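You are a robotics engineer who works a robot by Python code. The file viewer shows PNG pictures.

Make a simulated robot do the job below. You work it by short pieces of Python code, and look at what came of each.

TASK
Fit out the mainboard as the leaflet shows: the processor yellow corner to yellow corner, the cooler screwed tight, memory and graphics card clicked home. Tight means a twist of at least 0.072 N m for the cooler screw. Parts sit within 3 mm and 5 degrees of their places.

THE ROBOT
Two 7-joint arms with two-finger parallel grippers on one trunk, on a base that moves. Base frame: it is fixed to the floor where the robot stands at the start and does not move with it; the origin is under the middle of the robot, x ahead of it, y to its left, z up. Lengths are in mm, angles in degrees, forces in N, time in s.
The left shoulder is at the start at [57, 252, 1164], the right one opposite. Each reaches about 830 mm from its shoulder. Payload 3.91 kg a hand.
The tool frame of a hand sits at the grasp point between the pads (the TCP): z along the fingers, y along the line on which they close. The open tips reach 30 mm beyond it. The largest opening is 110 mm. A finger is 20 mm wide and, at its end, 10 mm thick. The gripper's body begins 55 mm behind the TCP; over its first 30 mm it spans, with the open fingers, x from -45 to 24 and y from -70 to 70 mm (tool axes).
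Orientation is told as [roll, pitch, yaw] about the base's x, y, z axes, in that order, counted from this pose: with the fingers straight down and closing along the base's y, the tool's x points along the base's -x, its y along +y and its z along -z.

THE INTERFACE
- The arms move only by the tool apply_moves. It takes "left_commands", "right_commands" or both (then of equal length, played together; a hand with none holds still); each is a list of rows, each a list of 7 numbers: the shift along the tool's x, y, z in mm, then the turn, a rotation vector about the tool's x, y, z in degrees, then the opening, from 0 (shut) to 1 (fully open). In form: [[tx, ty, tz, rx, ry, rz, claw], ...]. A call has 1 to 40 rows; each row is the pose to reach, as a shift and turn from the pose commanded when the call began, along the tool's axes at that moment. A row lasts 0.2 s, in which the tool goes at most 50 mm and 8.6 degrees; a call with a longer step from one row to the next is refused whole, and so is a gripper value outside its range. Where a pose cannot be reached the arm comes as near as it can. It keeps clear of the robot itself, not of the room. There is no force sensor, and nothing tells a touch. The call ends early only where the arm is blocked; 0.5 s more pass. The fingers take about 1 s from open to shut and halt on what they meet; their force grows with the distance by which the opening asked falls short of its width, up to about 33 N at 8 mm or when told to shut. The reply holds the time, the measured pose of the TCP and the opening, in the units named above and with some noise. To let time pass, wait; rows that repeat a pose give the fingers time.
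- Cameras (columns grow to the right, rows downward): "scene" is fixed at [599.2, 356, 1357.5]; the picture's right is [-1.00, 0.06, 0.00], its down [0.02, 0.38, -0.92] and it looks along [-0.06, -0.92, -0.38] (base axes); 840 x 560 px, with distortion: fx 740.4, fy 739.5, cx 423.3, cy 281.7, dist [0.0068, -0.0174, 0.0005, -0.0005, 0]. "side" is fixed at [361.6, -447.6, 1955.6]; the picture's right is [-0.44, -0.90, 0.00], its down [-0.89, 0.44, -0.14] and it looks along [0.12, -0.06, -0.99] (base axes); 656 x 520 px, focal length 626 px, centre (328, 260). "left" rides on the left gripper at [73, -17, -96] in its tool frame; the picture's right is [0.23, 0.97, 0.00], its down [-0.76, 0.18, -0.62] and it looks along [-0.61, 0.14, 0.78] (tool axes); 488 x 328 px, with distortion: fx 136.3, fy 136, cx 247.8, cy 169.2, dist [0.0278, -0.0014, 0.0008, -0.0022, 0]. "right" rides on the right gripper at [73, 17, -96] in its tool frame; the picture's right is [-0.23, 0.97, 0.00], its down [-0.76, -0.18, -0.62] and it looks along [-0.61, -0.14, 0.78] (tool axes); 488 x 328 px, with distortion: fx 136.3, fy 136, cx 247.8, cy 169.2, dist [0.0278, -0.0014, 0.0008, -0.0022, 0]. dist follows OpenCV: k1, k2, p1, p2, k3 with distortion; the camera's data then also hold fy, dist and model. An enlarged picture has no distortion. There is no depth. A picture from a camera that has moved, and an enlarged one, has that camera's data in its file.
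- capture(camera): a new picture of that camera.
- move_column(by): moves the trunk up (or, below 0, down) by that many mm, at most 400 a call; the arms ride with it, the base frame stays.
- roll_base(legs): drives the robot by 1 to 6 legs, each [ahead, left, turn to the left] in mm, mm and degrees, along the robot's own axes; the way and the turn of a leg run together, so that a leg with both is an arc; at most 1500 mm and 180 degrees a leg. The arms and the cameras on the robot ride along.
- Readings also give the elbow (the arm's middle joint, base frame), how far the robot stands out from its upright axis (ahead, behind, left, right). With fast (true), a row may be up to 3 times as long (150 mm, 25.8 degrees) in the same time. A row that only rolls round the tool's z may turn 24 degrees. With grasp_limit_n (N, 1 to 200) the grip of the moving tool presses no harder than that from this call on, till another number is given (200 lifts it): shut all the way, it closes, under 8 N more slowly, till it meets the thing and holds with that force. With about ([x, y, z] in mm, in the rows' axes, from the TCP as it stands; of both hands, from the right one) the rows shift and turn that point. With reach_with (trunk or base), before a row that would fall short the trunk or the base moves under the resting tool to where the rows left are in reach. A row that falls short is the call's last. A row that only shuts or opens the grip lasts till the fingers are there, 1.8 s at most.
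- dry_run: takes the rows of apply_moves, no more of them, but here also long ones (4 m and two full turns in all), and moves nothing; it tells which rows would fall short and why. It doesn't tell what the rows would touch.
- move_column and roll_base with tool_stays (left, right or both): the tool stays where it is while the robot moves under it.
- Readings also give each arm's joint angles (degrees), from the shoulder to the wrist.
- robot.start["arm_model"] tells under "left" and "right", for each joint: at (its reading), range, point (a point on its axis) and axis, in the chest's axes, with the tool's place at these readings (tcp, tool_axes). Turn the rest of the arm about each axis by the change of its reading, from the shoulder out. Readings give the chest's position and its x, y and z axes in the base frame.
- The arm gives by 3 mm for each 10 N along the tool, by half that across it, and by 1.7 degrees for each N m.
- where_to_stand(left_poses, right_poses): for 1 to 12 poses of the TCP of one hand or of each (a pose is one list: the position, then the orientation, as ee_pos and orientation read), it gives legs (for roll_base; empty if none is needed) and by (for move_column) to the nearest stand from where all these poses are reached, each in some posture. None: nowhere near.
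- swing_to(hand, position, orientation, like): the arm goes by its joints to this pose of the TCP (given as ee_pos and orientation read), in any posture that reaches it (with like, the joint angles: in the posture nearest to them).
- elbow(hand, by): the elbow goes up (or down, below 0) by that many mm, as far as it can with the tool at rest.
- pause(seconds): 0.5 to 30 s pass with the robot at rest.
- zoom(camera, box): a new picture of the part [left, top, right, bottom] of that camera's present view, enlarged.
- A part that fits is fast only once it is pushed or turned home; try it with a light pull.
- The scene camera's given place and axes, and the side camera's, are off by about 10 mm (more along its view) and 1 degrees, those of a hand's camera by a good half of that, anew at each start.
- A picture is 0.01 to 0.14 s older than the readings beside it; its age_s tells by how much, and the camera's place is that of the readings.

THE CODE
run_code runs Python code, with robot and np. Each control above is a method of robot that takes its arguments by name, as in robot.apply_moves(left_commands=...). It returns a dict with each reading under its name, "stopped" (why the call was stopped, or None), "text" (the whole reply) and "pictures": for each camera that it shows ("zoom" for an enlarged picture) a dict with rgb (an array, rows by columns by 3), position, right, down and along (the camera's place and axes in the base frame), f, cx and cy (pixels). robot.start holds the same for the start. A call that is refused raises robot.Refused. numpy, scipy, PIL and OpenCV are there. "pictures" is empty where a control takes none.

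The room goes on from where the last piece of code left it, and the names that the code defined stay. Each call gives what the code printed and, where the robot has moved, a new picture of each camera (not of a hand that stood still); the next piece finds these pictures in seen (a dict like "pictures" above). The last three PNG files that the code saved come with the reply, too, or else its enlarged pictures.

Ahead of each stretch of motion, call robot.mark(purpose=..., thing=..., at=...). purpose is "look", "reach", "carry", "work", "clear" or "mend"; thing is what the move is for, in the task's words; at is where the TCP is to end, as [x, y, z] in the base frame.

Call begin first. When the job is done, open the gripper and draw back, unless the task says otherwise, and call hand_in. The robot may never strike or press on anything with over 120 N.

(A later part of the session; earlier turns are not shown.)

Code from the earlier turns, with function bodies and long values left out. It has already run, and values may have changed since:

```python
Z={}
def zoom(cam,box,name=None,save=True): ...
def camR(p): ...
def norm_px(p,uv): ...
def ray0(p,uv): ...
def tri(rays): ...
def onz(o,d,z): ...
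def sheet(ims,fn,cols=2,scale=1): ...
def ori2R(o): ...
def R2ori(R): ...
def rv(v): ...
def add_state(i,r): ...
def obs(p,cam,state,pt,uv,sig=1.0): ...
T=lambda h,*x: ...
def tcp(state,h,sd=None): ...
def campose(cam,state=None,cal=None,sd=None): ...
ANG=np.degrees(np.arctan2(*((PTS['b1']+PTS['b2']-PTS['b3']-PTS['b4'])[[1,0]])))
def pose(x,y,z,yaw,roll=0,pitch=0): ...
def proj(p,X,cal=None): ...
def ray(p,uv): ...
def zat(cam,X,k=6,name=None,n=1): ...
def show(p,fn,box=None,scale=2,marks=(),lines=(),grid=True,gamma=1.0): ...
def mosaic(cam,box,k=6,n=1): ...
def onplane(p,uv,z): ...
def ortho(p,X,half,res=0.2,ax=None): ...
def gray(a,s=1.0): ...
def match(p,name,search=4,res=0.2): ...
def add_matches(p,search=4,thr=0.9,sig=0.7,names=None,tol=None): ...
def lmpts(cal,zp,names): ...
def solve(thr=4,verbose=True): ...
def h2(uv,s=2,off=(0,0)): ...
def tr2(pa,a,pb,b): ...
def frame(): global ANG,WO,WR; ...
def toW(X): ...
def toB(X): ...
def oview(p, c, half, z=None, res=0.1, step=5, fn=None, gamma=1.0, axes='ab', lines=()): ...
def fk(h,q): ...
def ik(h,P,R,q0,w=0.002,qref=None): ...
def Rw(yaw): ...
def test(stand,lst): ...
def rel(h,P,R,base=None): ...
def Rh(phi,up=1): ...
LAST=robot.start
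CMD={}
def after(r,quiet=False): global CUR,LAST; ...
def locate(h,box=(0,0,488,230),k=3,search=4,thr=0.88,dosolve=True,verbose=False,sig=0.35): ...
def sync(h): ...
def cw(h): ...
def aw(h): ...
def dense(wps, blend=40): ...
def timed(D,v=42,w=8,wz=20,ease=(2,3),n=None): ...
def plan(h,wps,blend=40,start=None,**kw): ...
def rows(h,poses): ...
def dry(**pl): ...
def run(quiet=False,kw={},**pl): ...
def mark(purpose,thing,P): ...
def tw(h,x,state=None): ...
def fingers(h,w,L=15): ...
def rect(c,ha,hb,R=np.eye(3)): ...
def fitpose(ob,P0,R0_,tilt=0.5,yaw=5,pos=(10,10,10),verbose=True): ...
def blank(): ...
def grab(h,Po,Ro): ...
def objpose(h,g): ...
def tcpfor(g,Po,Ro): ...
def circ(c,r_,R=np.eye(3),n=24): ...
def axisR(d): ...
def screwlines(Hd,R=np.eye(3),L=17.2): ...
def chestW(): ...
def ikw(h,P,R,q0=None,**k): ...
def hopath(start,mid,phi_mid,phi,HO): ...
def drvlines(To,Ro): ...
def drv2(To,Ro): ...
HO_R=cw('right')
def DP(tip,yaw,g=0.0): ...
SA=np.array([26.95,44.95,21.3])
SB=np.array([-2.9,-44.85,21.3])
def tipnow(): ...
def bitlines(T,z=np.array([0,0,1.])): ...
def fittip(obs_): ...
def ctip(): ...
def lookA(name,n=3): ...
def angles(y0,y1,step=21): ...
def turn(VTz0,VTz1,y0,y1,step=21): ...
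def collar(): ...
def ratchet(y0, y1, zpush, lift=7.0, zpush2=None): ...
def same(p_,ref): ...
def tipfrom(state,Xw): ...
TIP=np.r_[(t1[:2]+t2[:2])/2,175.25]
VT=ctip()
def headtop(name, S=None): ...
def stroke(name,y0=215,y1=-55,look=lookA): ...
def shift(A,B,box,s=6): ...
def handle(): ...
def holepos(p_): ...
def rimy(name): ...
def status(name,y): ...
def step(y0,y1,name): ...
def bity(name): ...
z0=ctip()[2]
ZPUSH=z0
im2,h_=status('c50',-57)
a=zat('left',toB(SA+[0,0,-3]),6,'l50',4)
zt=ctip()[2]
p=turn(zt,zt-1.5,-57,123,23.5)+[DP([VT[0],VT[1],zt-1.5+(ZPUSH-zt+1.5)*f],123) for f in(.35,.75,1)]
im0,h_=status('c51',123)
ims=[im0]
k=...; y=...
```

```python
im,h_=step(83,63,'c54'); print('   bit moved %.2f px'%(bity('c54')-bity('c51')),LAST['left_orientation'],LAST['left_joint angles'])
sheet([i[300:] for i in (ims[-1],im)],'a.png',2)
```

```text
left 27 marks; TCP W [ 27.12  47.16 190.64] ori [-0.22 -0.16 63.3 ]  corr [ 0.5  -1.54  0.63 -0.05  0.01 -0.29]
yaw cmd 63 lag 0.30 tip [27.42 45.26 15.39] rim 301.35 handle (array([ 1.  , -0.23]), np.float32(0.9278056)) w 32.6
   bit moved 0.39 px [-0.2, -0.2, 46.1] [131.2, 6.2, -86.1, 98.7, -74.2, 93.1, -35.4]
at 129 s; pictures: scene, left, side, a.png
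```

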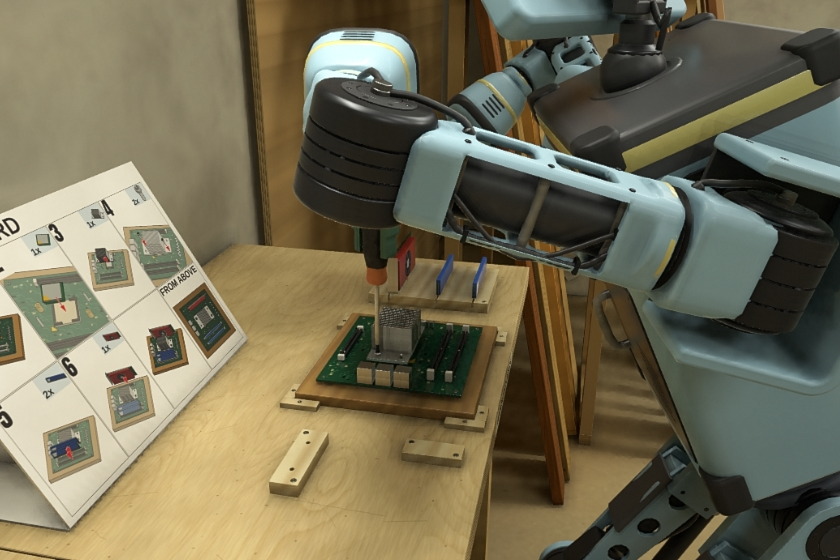

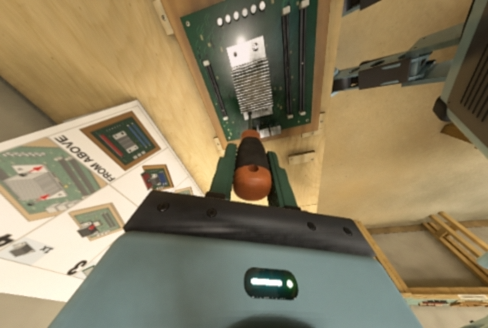

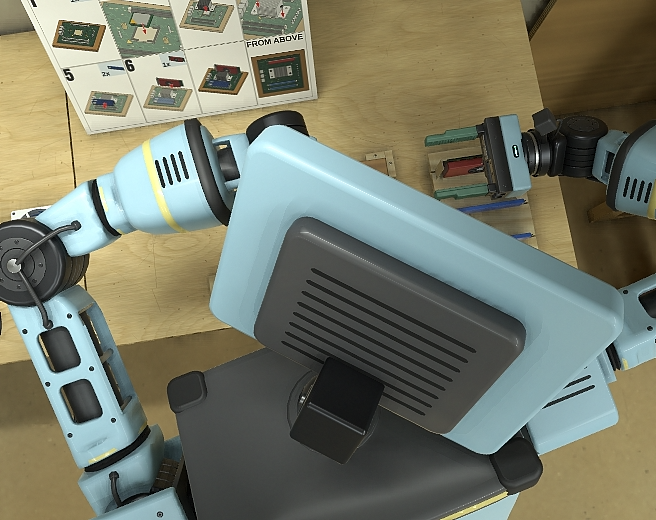

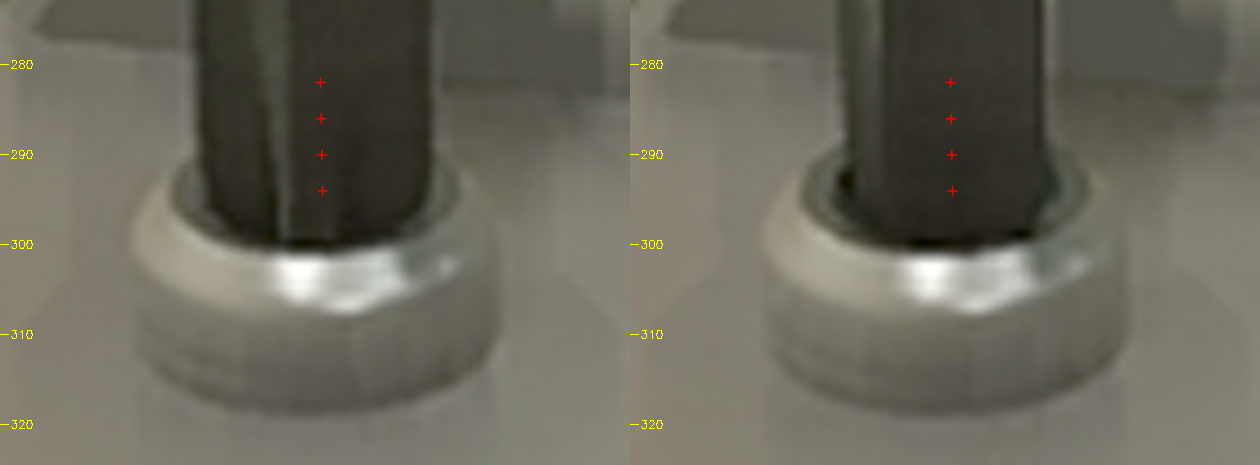

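```python
y=63;k=55;ims=[]
for i in range(2):
    im,h_=step(y,y-20,'c%d'%k); y-=20; ims.append(im)
    lag=(R2ori(aw('left')[1])[2]-y); hp=holepos(h_)[0]; dz=bity('c%d'%k)-bity('c51'); print('   bit moved %.2f px'%dz,'reading lag %.2f'%(LAST['left_orientation'][2]-ANG-y),LAST['left_joint angles'])
    k+=1
    if lag>0.7 or abs(hp[0])>3 or dz<-1: break
sheet([i[300:] for i in ims],'a.png',2)
```

```text
left 26 marks; TCP W [ 27.77  46.52 190.48] ori [-0.12 -0.28 43.52]  corr [ 0.42 -0.23 -0.14 -0.03  0.01 -0.08]
yaw cmd 43 lag 0.52 tip [27.48 45.11 15.22] rim 301.36 handle (array([ 0.85, -0.18]), np.float32(0.929686)) w 32.6
   bit moved 0.34 px reading lag 0.60 [129.4, 6.0, -84.3, 98.5, -75.6, 94.9, -55.0]
left 30 marks; TCP W [ 28.42  45.75 190.46] ori [ 0.05 -0.31 23.82]  corr [ 0.5   0.22 -0.46 -0.06  0.09 -0.08]
yaw cmd 23 lag 0.82 tip [27.53 45.03 15.2 ] rim 301.39 handle (array([ 0.47, -0.15]), np.float32(0.9326015)) w 32.6
   bit moved 0.34 px reading lag 0.90 [128.0, 5.6, -82.8, 98.2, -76.9, 96.6, -74.5]
at 132 s; pictures: scene, right, left, side, a.png
```

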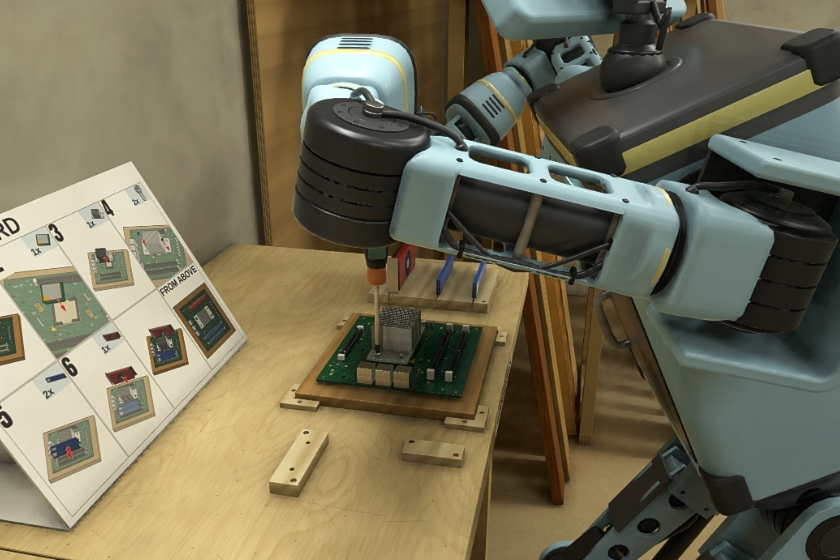

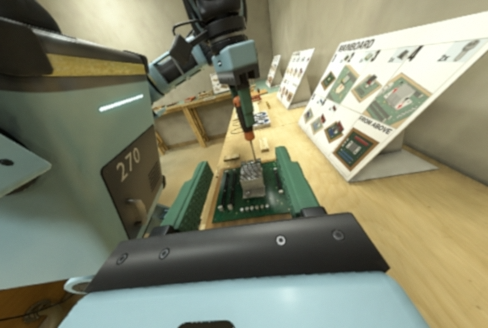

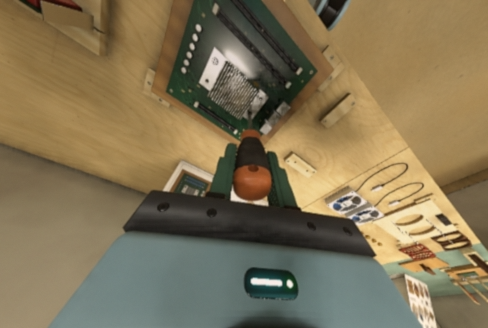

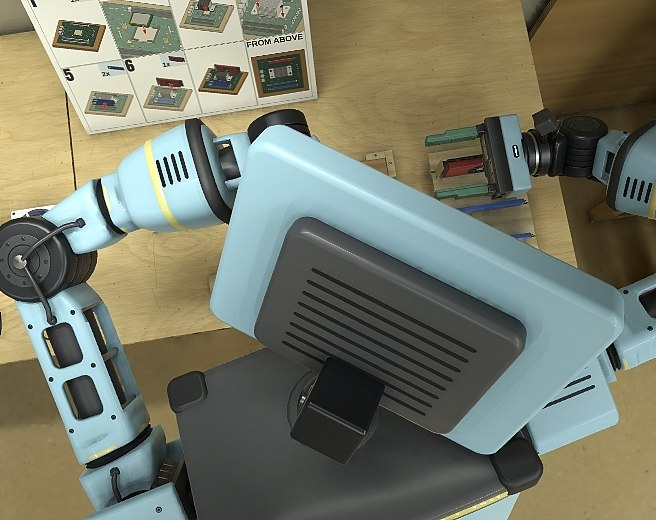

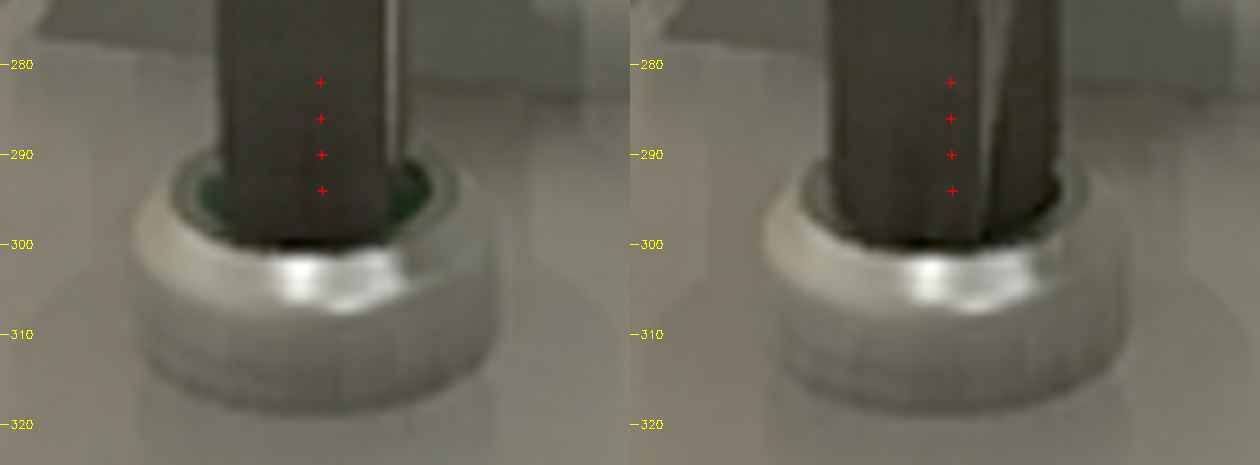

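```python
T0=ctip(); sync_off=np.array([0.3,-0.5,0.0])
hov=SB+[0,0,3.5]-sync_off+[0,0,-0.3]
start=DP(T0+[0,0,9],23.5)
wps=[DP([T0[0],T0[1]+2,68],75),DP([SB[0],SB[1]-3,68],200),DP(hov,263)]
p=[DP(T0+[0,0,4],23.5),start]+plan('left',wps,start=start,blend=[12,12],v=24,wz=20,ease=(1,3));p+=[p[-1]]
print([np.round(x[0]+x[1]@TIP).tolist() for x in p])
dry(left=p+[DP(SB,y) for y in np.linspace(263,-55,15)[1:]])
mark('carry','screwdriver',p[-1][0])
try: r=run(left=p)
except robot.Refused as e: print('refused',e)
locate('left',(130,0,380,170),4,thr=.85); print('tip',tipnow(),'cmd',ctip())
locate('right',(170,100,330,230),6,thr=.8)
a=zat('left',toB(SB+[0,0,3]),6,'l57',3); b=zat('right',toB(SB+[0,0,3]),6,'r57',3)
L=bitlines(tipnow())+[circ(SB,3.6)]
sheet([show(a,None,box=(214,130,274,200),scale=11,gamma=.7,lines=L),show(b,None,box=(214,120,274,190),scale=11,gamma=.7,lines=L)],'a.png')
```

```text
[[28.0, 45.0, 15.0], [28.0, 45.0, 20.0], [28.0, 46.0, 30.0], [27.0, 46.0, 48.0], [28.0, 47.0, 66.0], [23.0, 33.0, 68.0], [19.0, 18.0, 68.0], [14.0, 2.0, 68.0], [9.0, -13.0, 68.0], [4.0, -28.0, 68.0], [-1.0, -43.0, 68.0], [-3.0, -47.0, 59.0], [-3.0, -46.0, 45.0], [-3.0, -45.0, 35.0], [-3.0, -45.0, 28.0], [-3.0, -44.0, 24.0], [-3.0, -44.0, 24.0]]
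dry: left hand would fall short: row 12, 13, 14, 15, 16, 17, 18, 19, 20 (row 12: joint 6, 7 at its end (1 is at the shoulder); short by 2.0 mm and 64.0 degrees; another posture of the arm reaches the last pose; with reach_with the robot looks for a place from which the rows are in reach)
refused row 3 steps farther than a row can; nothing moved
left 30 marks; TCP W [ 28.44  45.76 190.47] ori [ 0.05 -0.3  23.82]  corr [ 0.52  0.23 -0.45 -0.06  0.09 -0.08]
tip [27.53 45.04 15.21] cmd [27.58 45.47 11.32]
right 31 marks; TCP W [  30.27 -187.62  191.22] ori [ 59.36  89.87 -31.  ]  corr [ 0.09  0.1  -0.53  0.04  0.05 -0.06]
at 132 s; pictures: scene, side, a.png
```

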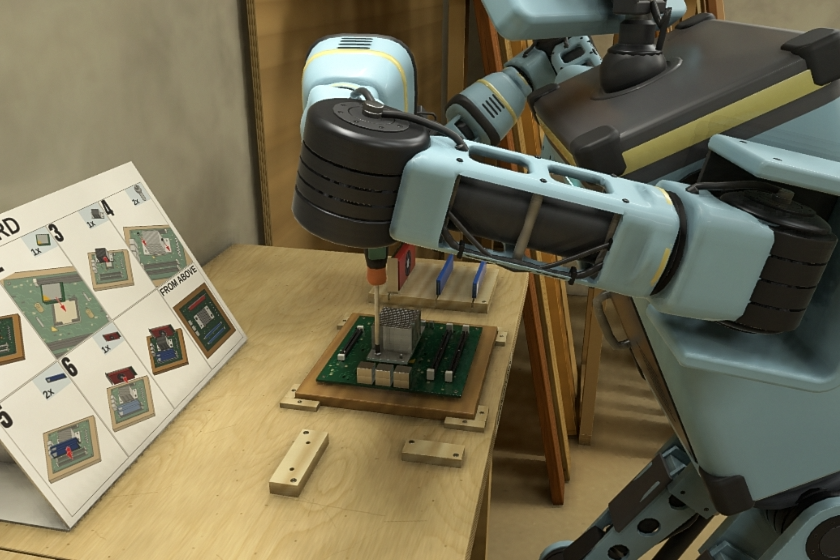

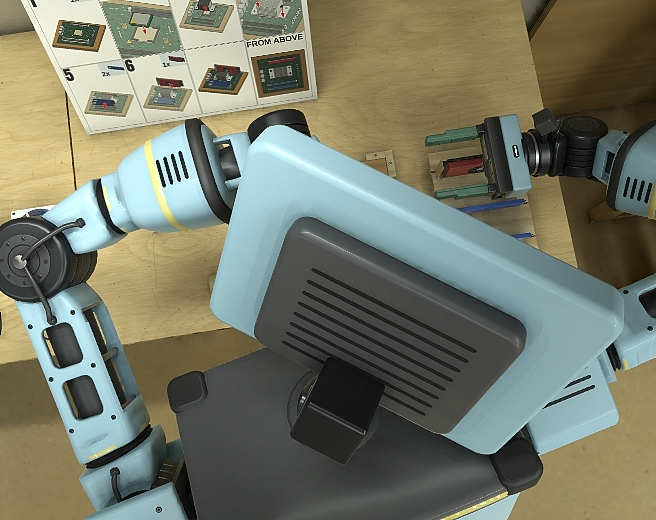

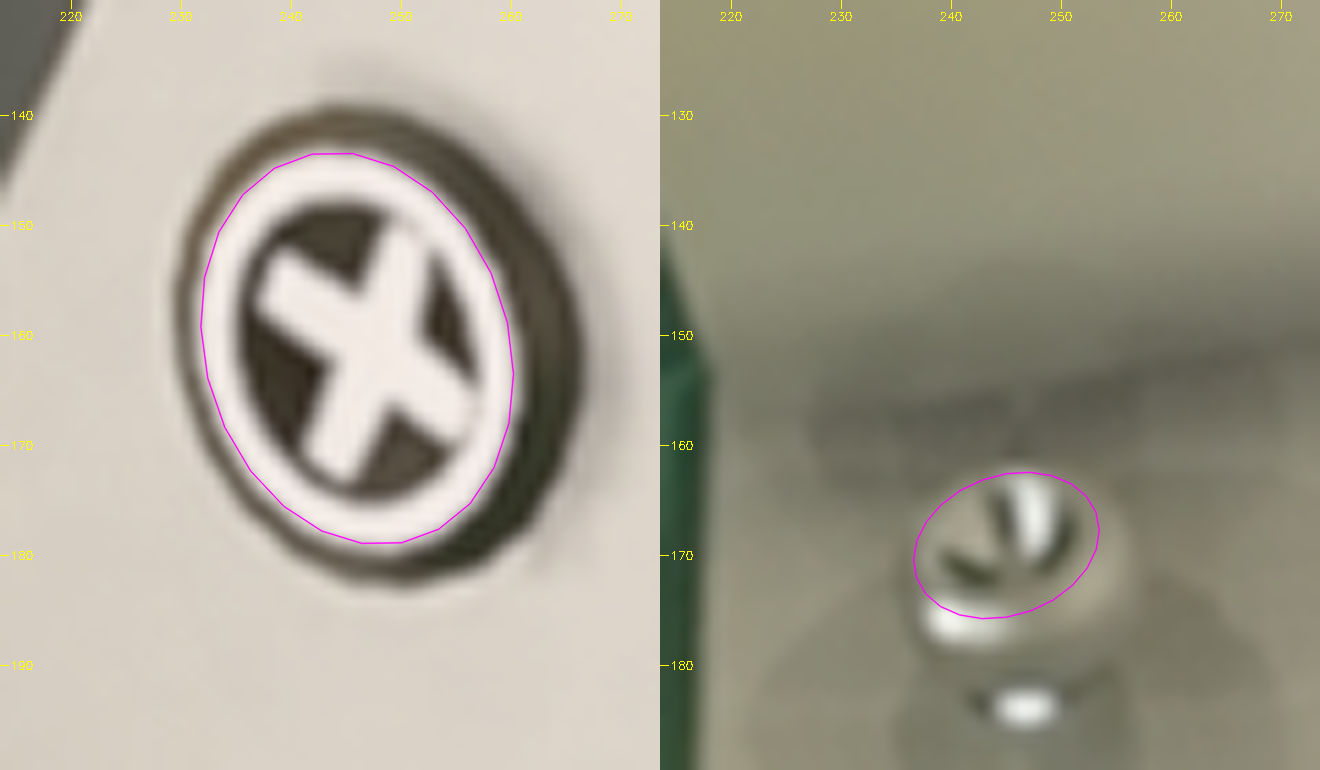

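```python
def rows(h,poses):
    out=[];prev=np.zeros(3)
    for P,R,g in poses:
        x=np.array(rel(h,toB(P),WR@R,CMD[h])); a=np.linalg.norm(x[3:])
        if a>1e-6:
            c=[x[3:]/a*(a+360*k) for k in(-1,0,1)]; x[3:]=min(c,key=lambda v:np.linalg.norm(v-prev))
        prev=x[3:].copy(); out.append([float(v) for v in x]+[float(np.clip(g,0,1))])
    return out
wps=[DP([T0[0],T0[1]+2,68],60),DP([SB[0],SB[1]-3,68],135),DP(hov,173)]
p=[DP(T0+[0,0,4],23.5),start]+plan('left',wps,start=start,blend=[12,12],v=24,w=8.4,wz=8.4,ease=(0,2));p+=[p[-1]]
print([np.round(x[0]+x[1]@TIP).tolist() for x in p])
d=dry(left=p+[DP(SB,y) for y in np.linspace(173,-55,12)[1:]])
assert 'every row' in d['text']
mark('carry','screwdriver',p[-1][0])
r=run(left=p)
locate('left',(130,0,380,170),4,thr=.85); print('tip',tipnow(),'cmd',ctip())
locate('right',(170,100,330,230),6,thr=.8)
a=zat('left',toB(SB+[0,0,3]),6,'l57',3); b=zat('right',toB(SB+[0,0,3]),6,'r57',3)
L=bitlines(tipnow())+[circ(SB,3.6)]
sheet([show(a,None,box=(214,130,274,200),scale=11,gamma=.7,lines=L),show(b,None,box=(214,120,274,190),scale=11,gamma=.7,lines=L)],'a.png')
```

```text
[[28.0, 45.0, 15.0], [28.0, 45.0, 20.0], [28.0, 46.0, 31.0], [28.0, 46.0, 42.0], [28.0, 47.0, 53.0], [28.0, 47.0, 64.0], [26.0, 41.0, 68.0], [22.0, 30.0, 68.0], [19.0, 20.0, 68.0], [16.0, 9.0, 68.0], [12.0, -2.0, 68.0], [9.0, -12.0, 68.0], [5.0, -23.0, 68.0], [2.0, -33.0, 68.0], [-1.0, -43.0, 68.0], [-3.0, -47.0, 63.0], [-3.0, -47.0, 53.0], [-3.0, -46.0, 44.0], [-3.0, -45.0, 34.0], [-3.0, -45.0, 28.0], [-3.0, -44.0, 24.0], [-3.0, -44.0, 24.0]]
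dry: every row is in reach
left 22 rows; W [ -5.07 -45.57 199.76] ori [ -0.2   0.1 173.2] minus cmd [ 0.21 -1.03  0.01] [ 0.19 -0.12  0.2 ] w 32.6 q [150.0, -9.0, -98.0, 91.0, -56.0, 78.0, 74.0] t 136.1
left 14 marks; TCP W [ -5.11 -45.61 199.59] ori [ -0.22   0.16 173.02]  corr [-0.05 -0.03 -0.17 -0.01 -0.07 -0.18]
tip [ -2.44 -44.81  24.35] cmd [ -3.2  -44.35  24.5 ]
right 35 marks; TCP W [  30.61 -187.59  191.19] ori [ 54.47  89.86 -35.9 ]  corr [ 0.11  0.13 -0.42  0.04  0.05  0.13]
at 136 s; pictures: scene, right, left, side, a.png
```

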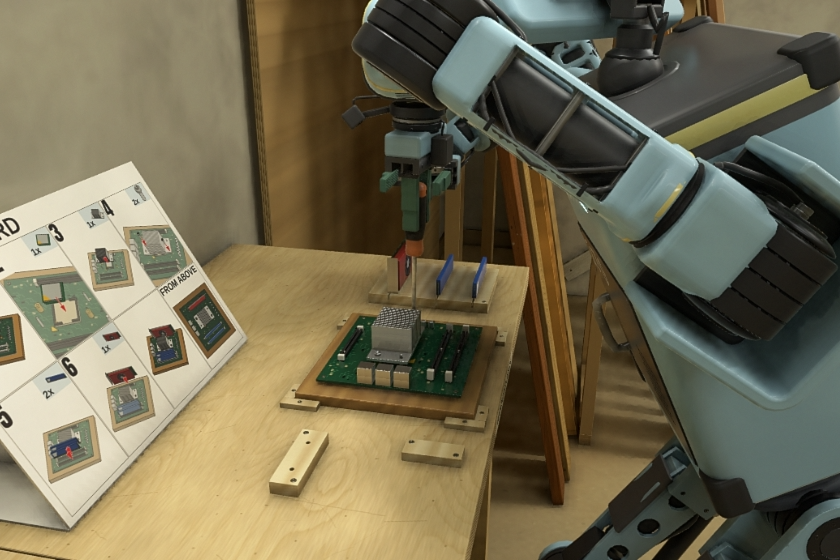

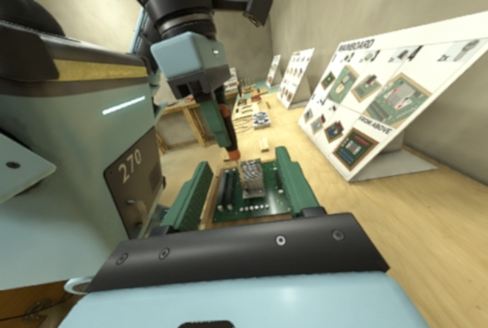

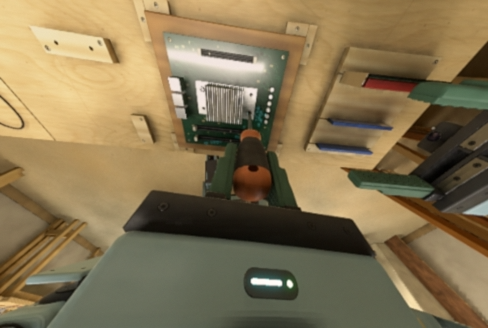

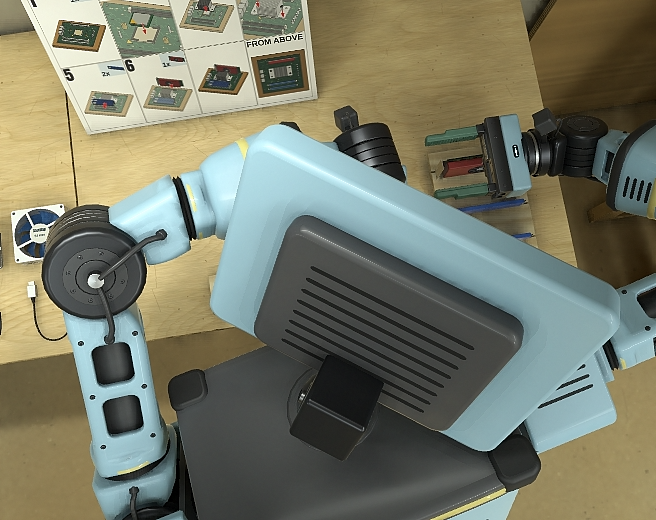

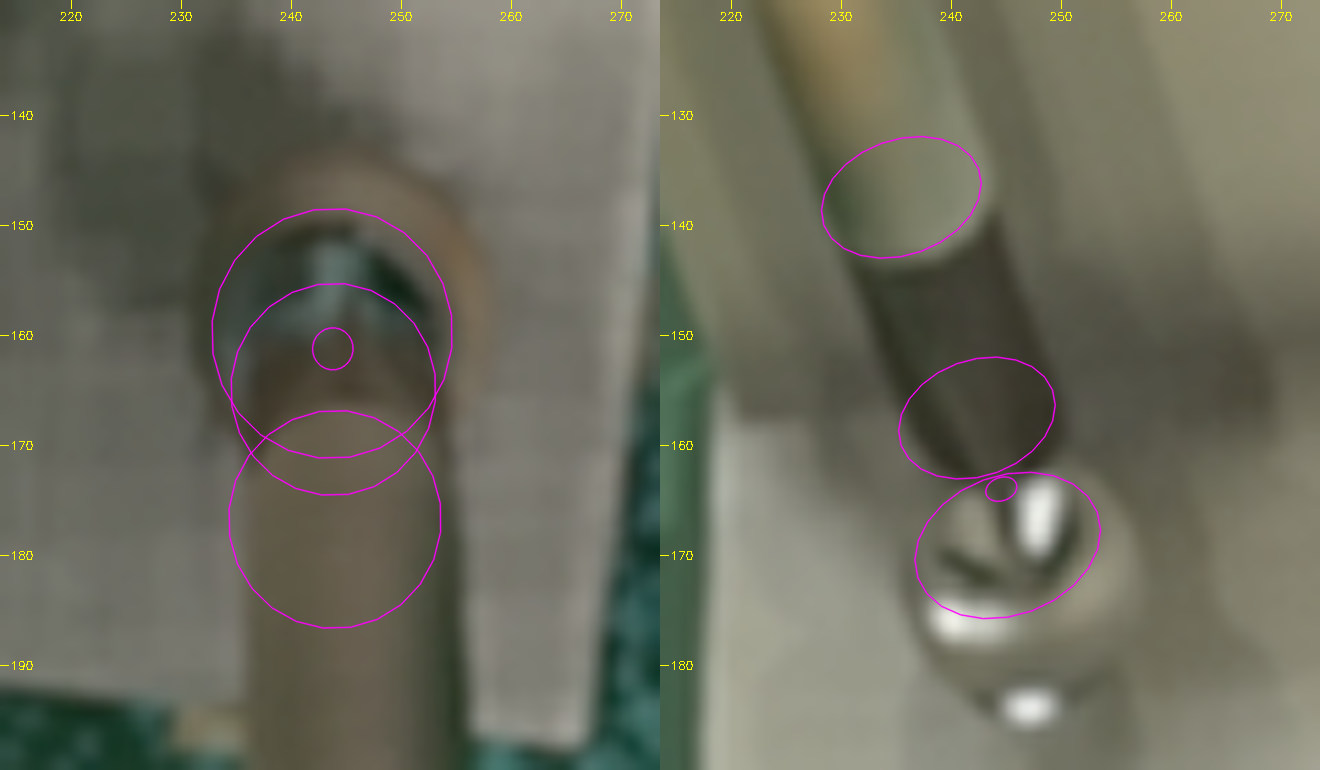

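```python
VT=ctip()+[-0.45,0.25,0]
mark('work','cooler screw',DP(SB+[0,0,-6],173)[0])
r=run(left=[DP([VT[0],VT[1],z],173) for z in(23,21,19,17.2,16.2)])
def lookB(name):
    b=zat('right',toB(SB),6,name,3)
    return show(b,None,box=(219,125,269,185),scale=10,gamma=.7,marks=[toB(SB+[0,0,z]) for z in (0,-1,-2,-3)])
def statB(name,y):
    locate('left',(130,0,380,190),4,thr=.85); P,R=aw('left')
    print('   yaw cmd',y,'lag %.2f'%((R2ori(R)[2]-y+180)%360-180),'reading lag %.2f'%((LAST['left_orientation'][2]-ANG-y+180)%360-180),'tip',tipnow(),'cmd',ctip(),'w',LAST['left_gripper_width'])
    return lookB(name)
ims=[statB('r58',173)]
if tipnow()[2]<19.0:
    z0=ctip()[2]; r=run(left=turn(z0,z0-.5,173,-55)); ims.append(statB('r59',-55))
sheet(ims,'a.png',2)
```

```text
left 5 rows; W [ -5.53 -45.41 193.81] ori [ -0.3   0.1 173.1] minus cmd [ 0.19 -1.12  2.36] [ 0.29 -0.14  0.1 ] w 32.6 q [149.0, -9.0, -98.0, 91.0, -57.0, 78.0, 74.0] t 137.3
left 12 marks; TCP W [ -5.73 -45.88 193.7 ] ori [ -0.31   0.08 172.98]  corr [-0.33 -0.38 -0.11  0.02  0.02 -0.13]
   yaw cmd 173 lag -0.02 reading lag 0.10 tip [ -3.3  -44.79  18.46] cmd [ -3.64 -44.12  16.2 ] w 32.6
left 12 rows; W [ -2.44 -47.59 193.01] ori [  0.3   0.  -55.3] minus cmd [-0.33 -2.07  2.06] [ 0.17 -0.25 -0.3 ] w 32.6 q [126.0, -10.0, -79.0, 90.0, -79.0, 99.0, -146.0] t 140.3
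left 32 marks; TCP W [ -2.13 -47.11 193.05] ori [  0.28  -0.09 -55.17]  corr [ 0.42  0.36  0.04 -0.09 -0.01  0.12]
   yaw cmd -55 lag -0.17 reading lag -0.30 tip [ -2.8  -45.42  17.79] cmd [ -3.63 -44.09  15.7 ] w 32.6
at 140 s; pictures: scene, left, side, a.png
```

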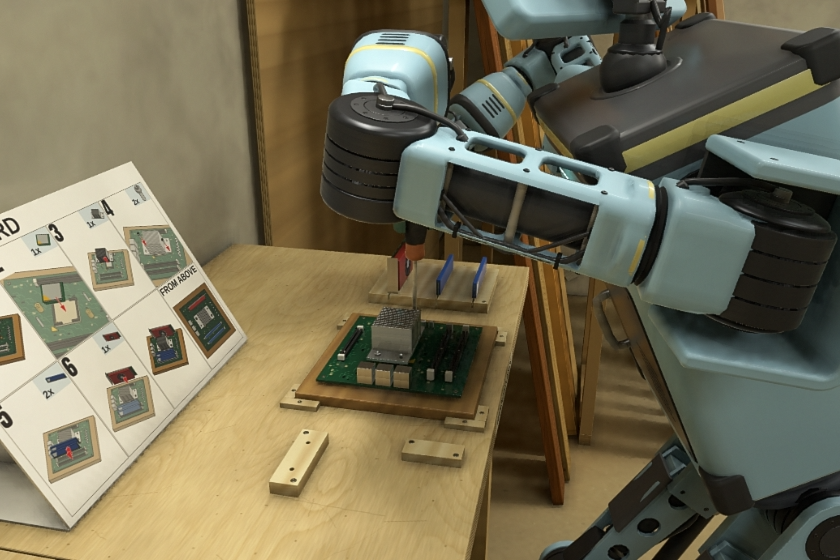

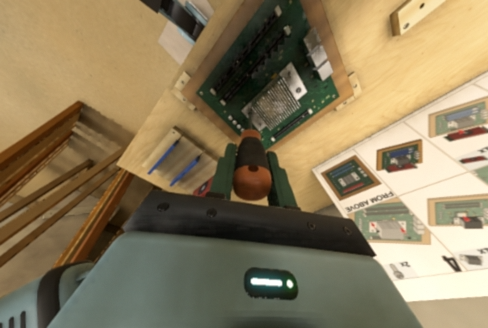

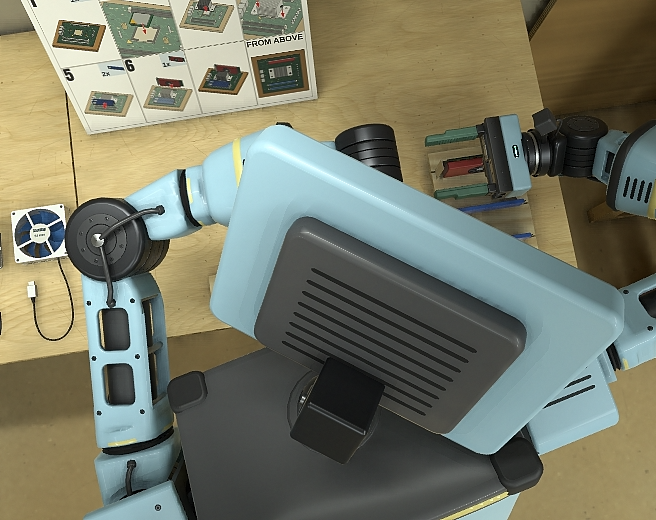

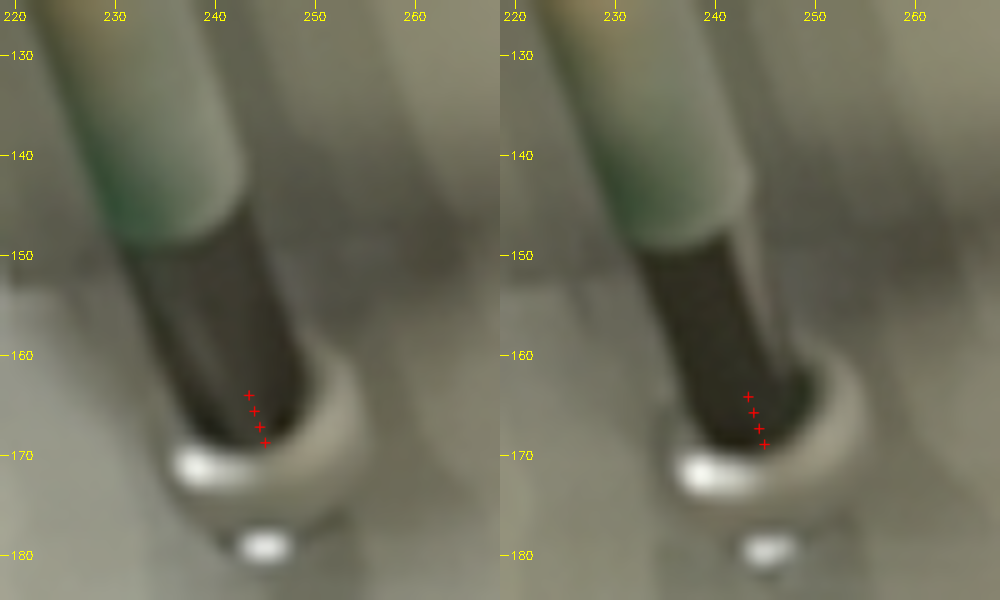

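```python
exp=17.95; ims=[]; TOT=228
for i in range(4):
    r=run(left=ratchet(-55,215,ctip()[2]-(0.5 if i==0 else 0)),quiet=True)
    im=statB('r6%d'%i,215)
    if tipnow()[2]>exp+0.55 or r['stopped']: print('not seated?'); ims.append(im); break
    z0=ctip()[2]; r=run(left=turn(z0,z0-.6,215,-55),quiet=True); exp-=.6; TOT+=270
    print('reading lag %.2f'%((LAST['left_orientation'][2]-ANG+55+180)%360-180),TOT)
    if r['stopped']: break
ims.append(statB('r65',-55))
sheet(ims,'a.png',2)
```

```text
left 32 marks; TCP W [ -5.73 -47.11 193.19] ori [   0.05    0.35 -145.1 ]  corr [ 0.19  0.92  0.59 -0.09  0.12 -0.1 ]
   yaw cmd 215 lag -0.10 reading lag 0.00 tip [ -3.33 -45.08  17.96] cmd [ -3.65 -44.08  15.19] w 32.6
reading lag 0.10 498
left 32 marks; TCP W [ -5.26 -46.67 192.62] ori [   0.08    0.13 -144.97]  corr [ 0.26  0.88  0.12 -0.04 -0.15 -0.07]
   yaw cmd 215 lag 0.03 reading lag 0.10 tip [ -3.37 -45.11  17.37] cmd [ -3.64 -44.08  14.59] w 32.6
reading lag 0.00 768
left 32 marks; TCP W [ -5.15 -46.71 192.02] ori [   0.04    0.11 -144.96]  corr [-0.34 -0.38  0.42  0.03  0.1  -0.06]
   yaw cmd 215 lag 0.04 reading lag 0.10 tip [ -3.39 -45.08  16.77] cmd [ -3.65 -44.12  13.99] w 32.6
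reading lag 0.30 1038
left 31 marks; TCP W [ -4.49 -47.21 191.47] ori [  -0.21    0.01 -144.93]  corr [-0.06  0.33 -0.23  0.01 -0.01 -0.04]
   yaw cmd 215 lag 0.07 reading lag 0.10 tip [ -3.4  -45.13  16.23] cmd [ -3.64 -44.1   13.39] w 32.6
reading lag 0.20 1308
left 32 marks; TCP W [ -1.52 -47.05 190.67] ori [  0.11  -0.04 -54.84]  corr [ 0.71  0.39 -0.93 -0.04 -0.03 -0.04]
   yaw cmd -55 lag 0.16 reading lag 0.20 tip [ -2.7  -45.53  15.41] cmd [ -3.62 -44.09  12.78] w 32.6
at 169 s; pictures: scene, side, a.png
```

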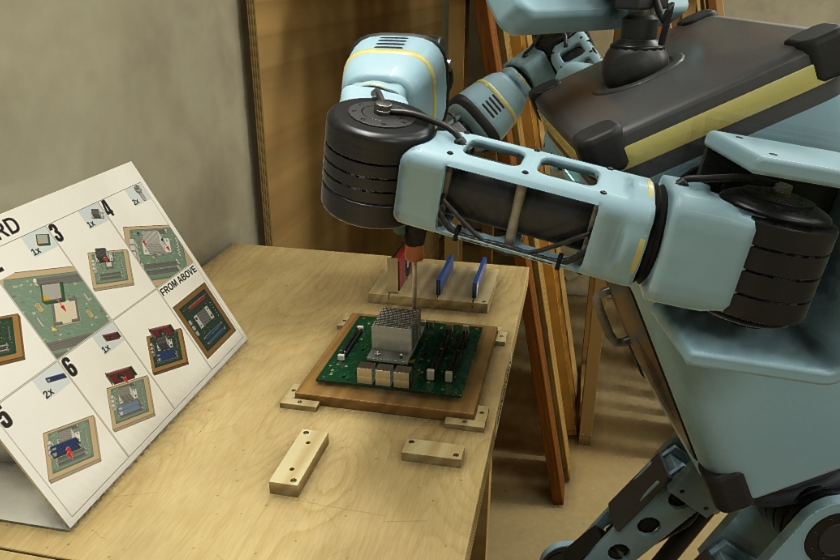

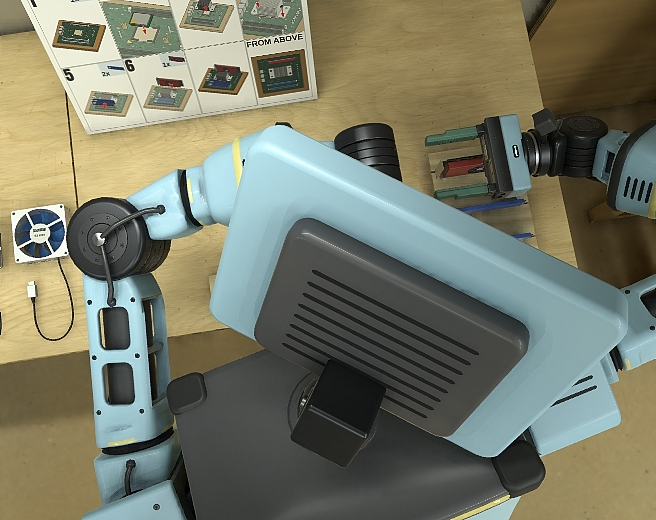

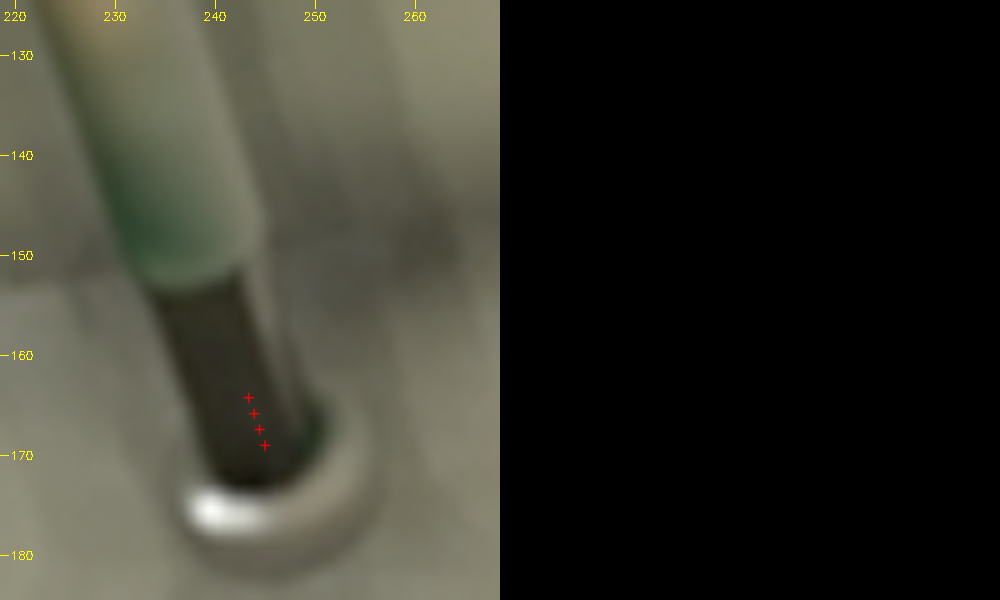

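```python
r=run(left=ratchet(-55,215,ctip()[2]-1.0),quiet=True)
ims=[statB('r66',215)]
assert tipnow()[2]<16.1
y=215
for y1 in (15,-20,-55):
    z0=ctip()[2]; r=run(left=turn(z0,z0-(.3 if y1==15 else 0),y,y1,21 if y1==15 else 12),quiet=True); TOT+=y-y1; y=y1
    ims.append(statB('r67_%d'%y,y)); print(TOT)
    if (R2ori(aw('left')[1])[2]-y)>0.7 or r['stopped']: break
sheet(ims[-2:],'a.png',2)
```

```text
left 32 marks; TCP W [ -5.35 -46.63 190.92] ori [   0.1     0.13 -144.98]  corr [-0.99 -0.16 -0.48  0.01 -0.03  0.02]
   yaw cmd 215 lag 0.02 reading lag 0.00 tip [ -3.43 -45.11  15.68] cmd [ -3.66 -44.12  11.79] w 32.6
left 43 marks; TCP W [ -1.36 -43.75 190.52] ori [-0.14 -0.29 15.68]  corr [ 1.16 -0.59  0.01 -0.04  0.01  0.27]
   yaw cmd 15 lag 0.68 reading lag 0.41 tip [ -2.25 -44.89  15.26] cmd [ -3.62 -44.11  11.5 ] w 32.5
1508
left 42 marks; TCP W [ -1.47 -44.92 190.41] ori [ -0.06  -0.42 -19.42]  corr [ 0.59  0.02 -0.5  -0.06  0.02  0.08]
   yaw cmd -20 lag 0.58 reading lag 0.51 tip [ -2.39 -45.27  15.15] cmd [ -3.62 -44.1   11.5 ] w 32.5
1543
left 32 marks; TCP W [ -2.78 -46.87 190.4 ] ori [  0.43  -0.33 -54.37]  corr [-1.03  1.23 -1.59  0.04  0.09 -0.07]
   yaw cmd -55 lag 0.63 reading lag 0.70 tip [ -2.68 -45.53  15.14] cmd [ -3.66 -44.08  11.48] w 32.5
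1578
at 178 s; pictures: scene, right, side, a.png
```

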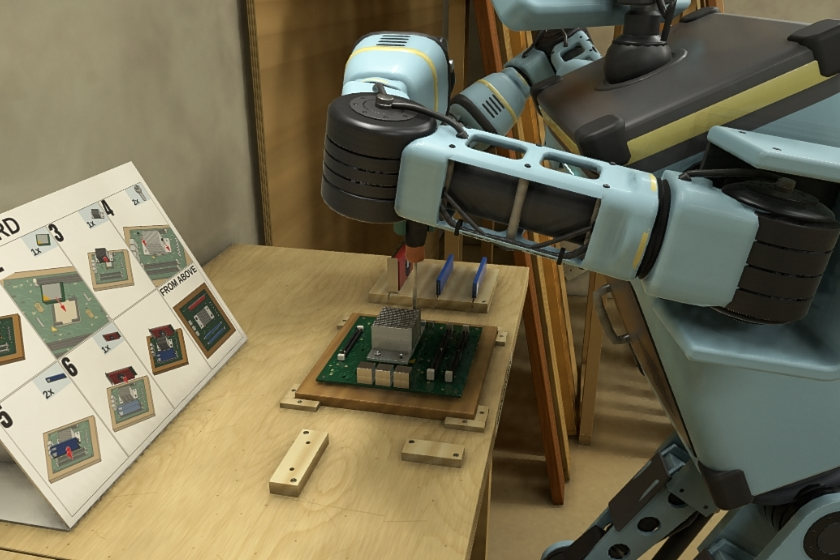

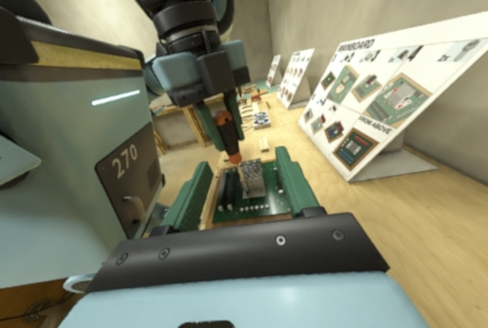

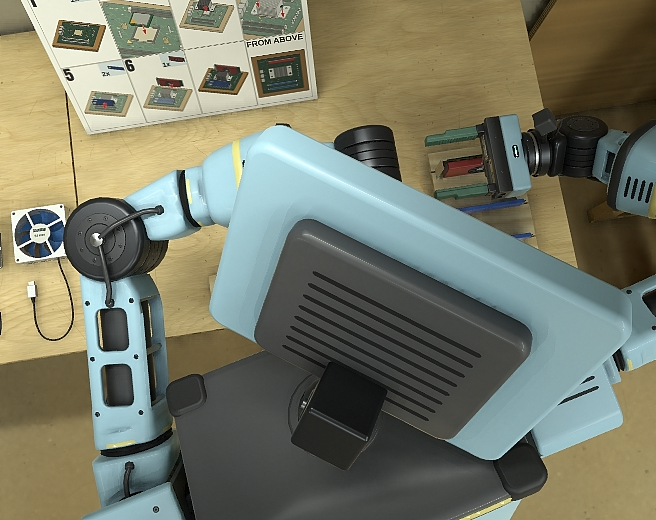

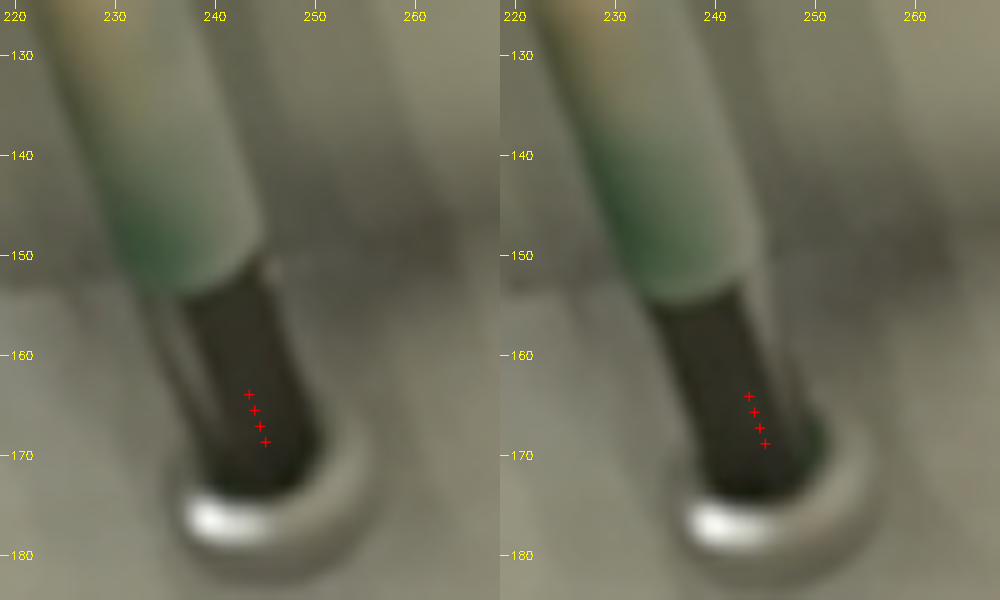

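```python
T0=ctip()
mark('carry','screwdriver',[89.8,11.5,254.1])
r=run(left=[DP(T0+[0,0,4],-54.5),DP(T0+[0,0,10],-54.5)]); 
start=cw('left')+(0.0,)
pl=plan('left',[DP([T0[0],T0[1]-3,74],-15),(np.array([89.8,11.3,254.1]),Rw(90))],blend=[14],v=26,w=8.4,wz=8.4,ease=(0,2))
n=len(pl)
pr_=plan('right',[(HO_R[0]+[0,-85,0],HO_R[1],52/110)],n=n,ease=(4,0))
pr_+=plan('right',[(HO_R[0],HO_R[1],52/110)],start=pr_[-1],v=28,ease=(0,2));pr_+=[pr_[-1]]
pl+=[pl[-1]]*(len(pr_)-n)
print([np.round(x[0]+x[1]@TIP).tolist() for x in pl[:n]])
d=dry(left=pl,right=pr_); assert 'every row' in d['text']
r=run(left=pl,right=pr_)
b=zat('scene',toB([90,11,205]),6,'c70',1); a=zat('right',tw('right',[10,0,20]),2.2,'r70',1)
sheet([show(b,None,box=(220,0,620,564),scale=1.5,gamma=.7),show(a,None,scale=2,gamma=.7)],'a.png')
```

```text
left 2 rows; W [ -4.04 -45.41 196.39] ori [ -0.1  -0.2 -54.5] minus cmd [-1.93  0.08 -0.34] [-0.22 -0.03  0.  ] w 32.5 q [125.0, -9.0, -79.0, 91.0, -80.0, 99.0, -145.0] t 178.3
[[-4.0, -45.0, 32.0], [-4.0, -45.0, 43.0], [-4.0, -46.0, 54.0], [-4.0, -46.0, 64.0], [-2.0, -46.0, 73.0], [4.0, -43.0, 74.0], [11.0, -38.0, 75.0], [18.0, -34.0, 75.0], [25.0, -30.0, 76.0], [32.0, -26.0, 76.0], [39.0, -22.0, 76.0], [47.0, -17.0, 77.0], [54.0, -13.0, 77.0], [61.0, -9.0, 77.0], [68.0, -4.0, 78.0], [76.0, 0.0, 78.0], [83.0, 5.0, 78.0], [88.0, 8.0, 79.0], [90.0, 9.0, 79.0]]
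dry: every row is in reach
left 25 rows; W [ 89.18  10.09 253.99] ori [ 0.2  0.  89.7] minus cmd [-0.62 -1.21 -0.11] [ 0.   0.2 -0.3] w 32.5 q [141.0, -5.0, -93.0, 73.0, -64.0, 93.0, -25.0] t 183.5
right 25 rows; W [ 90.69  -7.99 201.29] ori [  6.7  87.  -83.4] minus cmd [ 0.23  3.45 -2.8 ] [ 0.1  -0.09 -0.09] w 52.2 q [-29.0, 127.0, 32.0, 124.0, -120.0, -35.0, 27.0] t 183.5
at 184 s; pictures: scene, right, left, side, a.png
```

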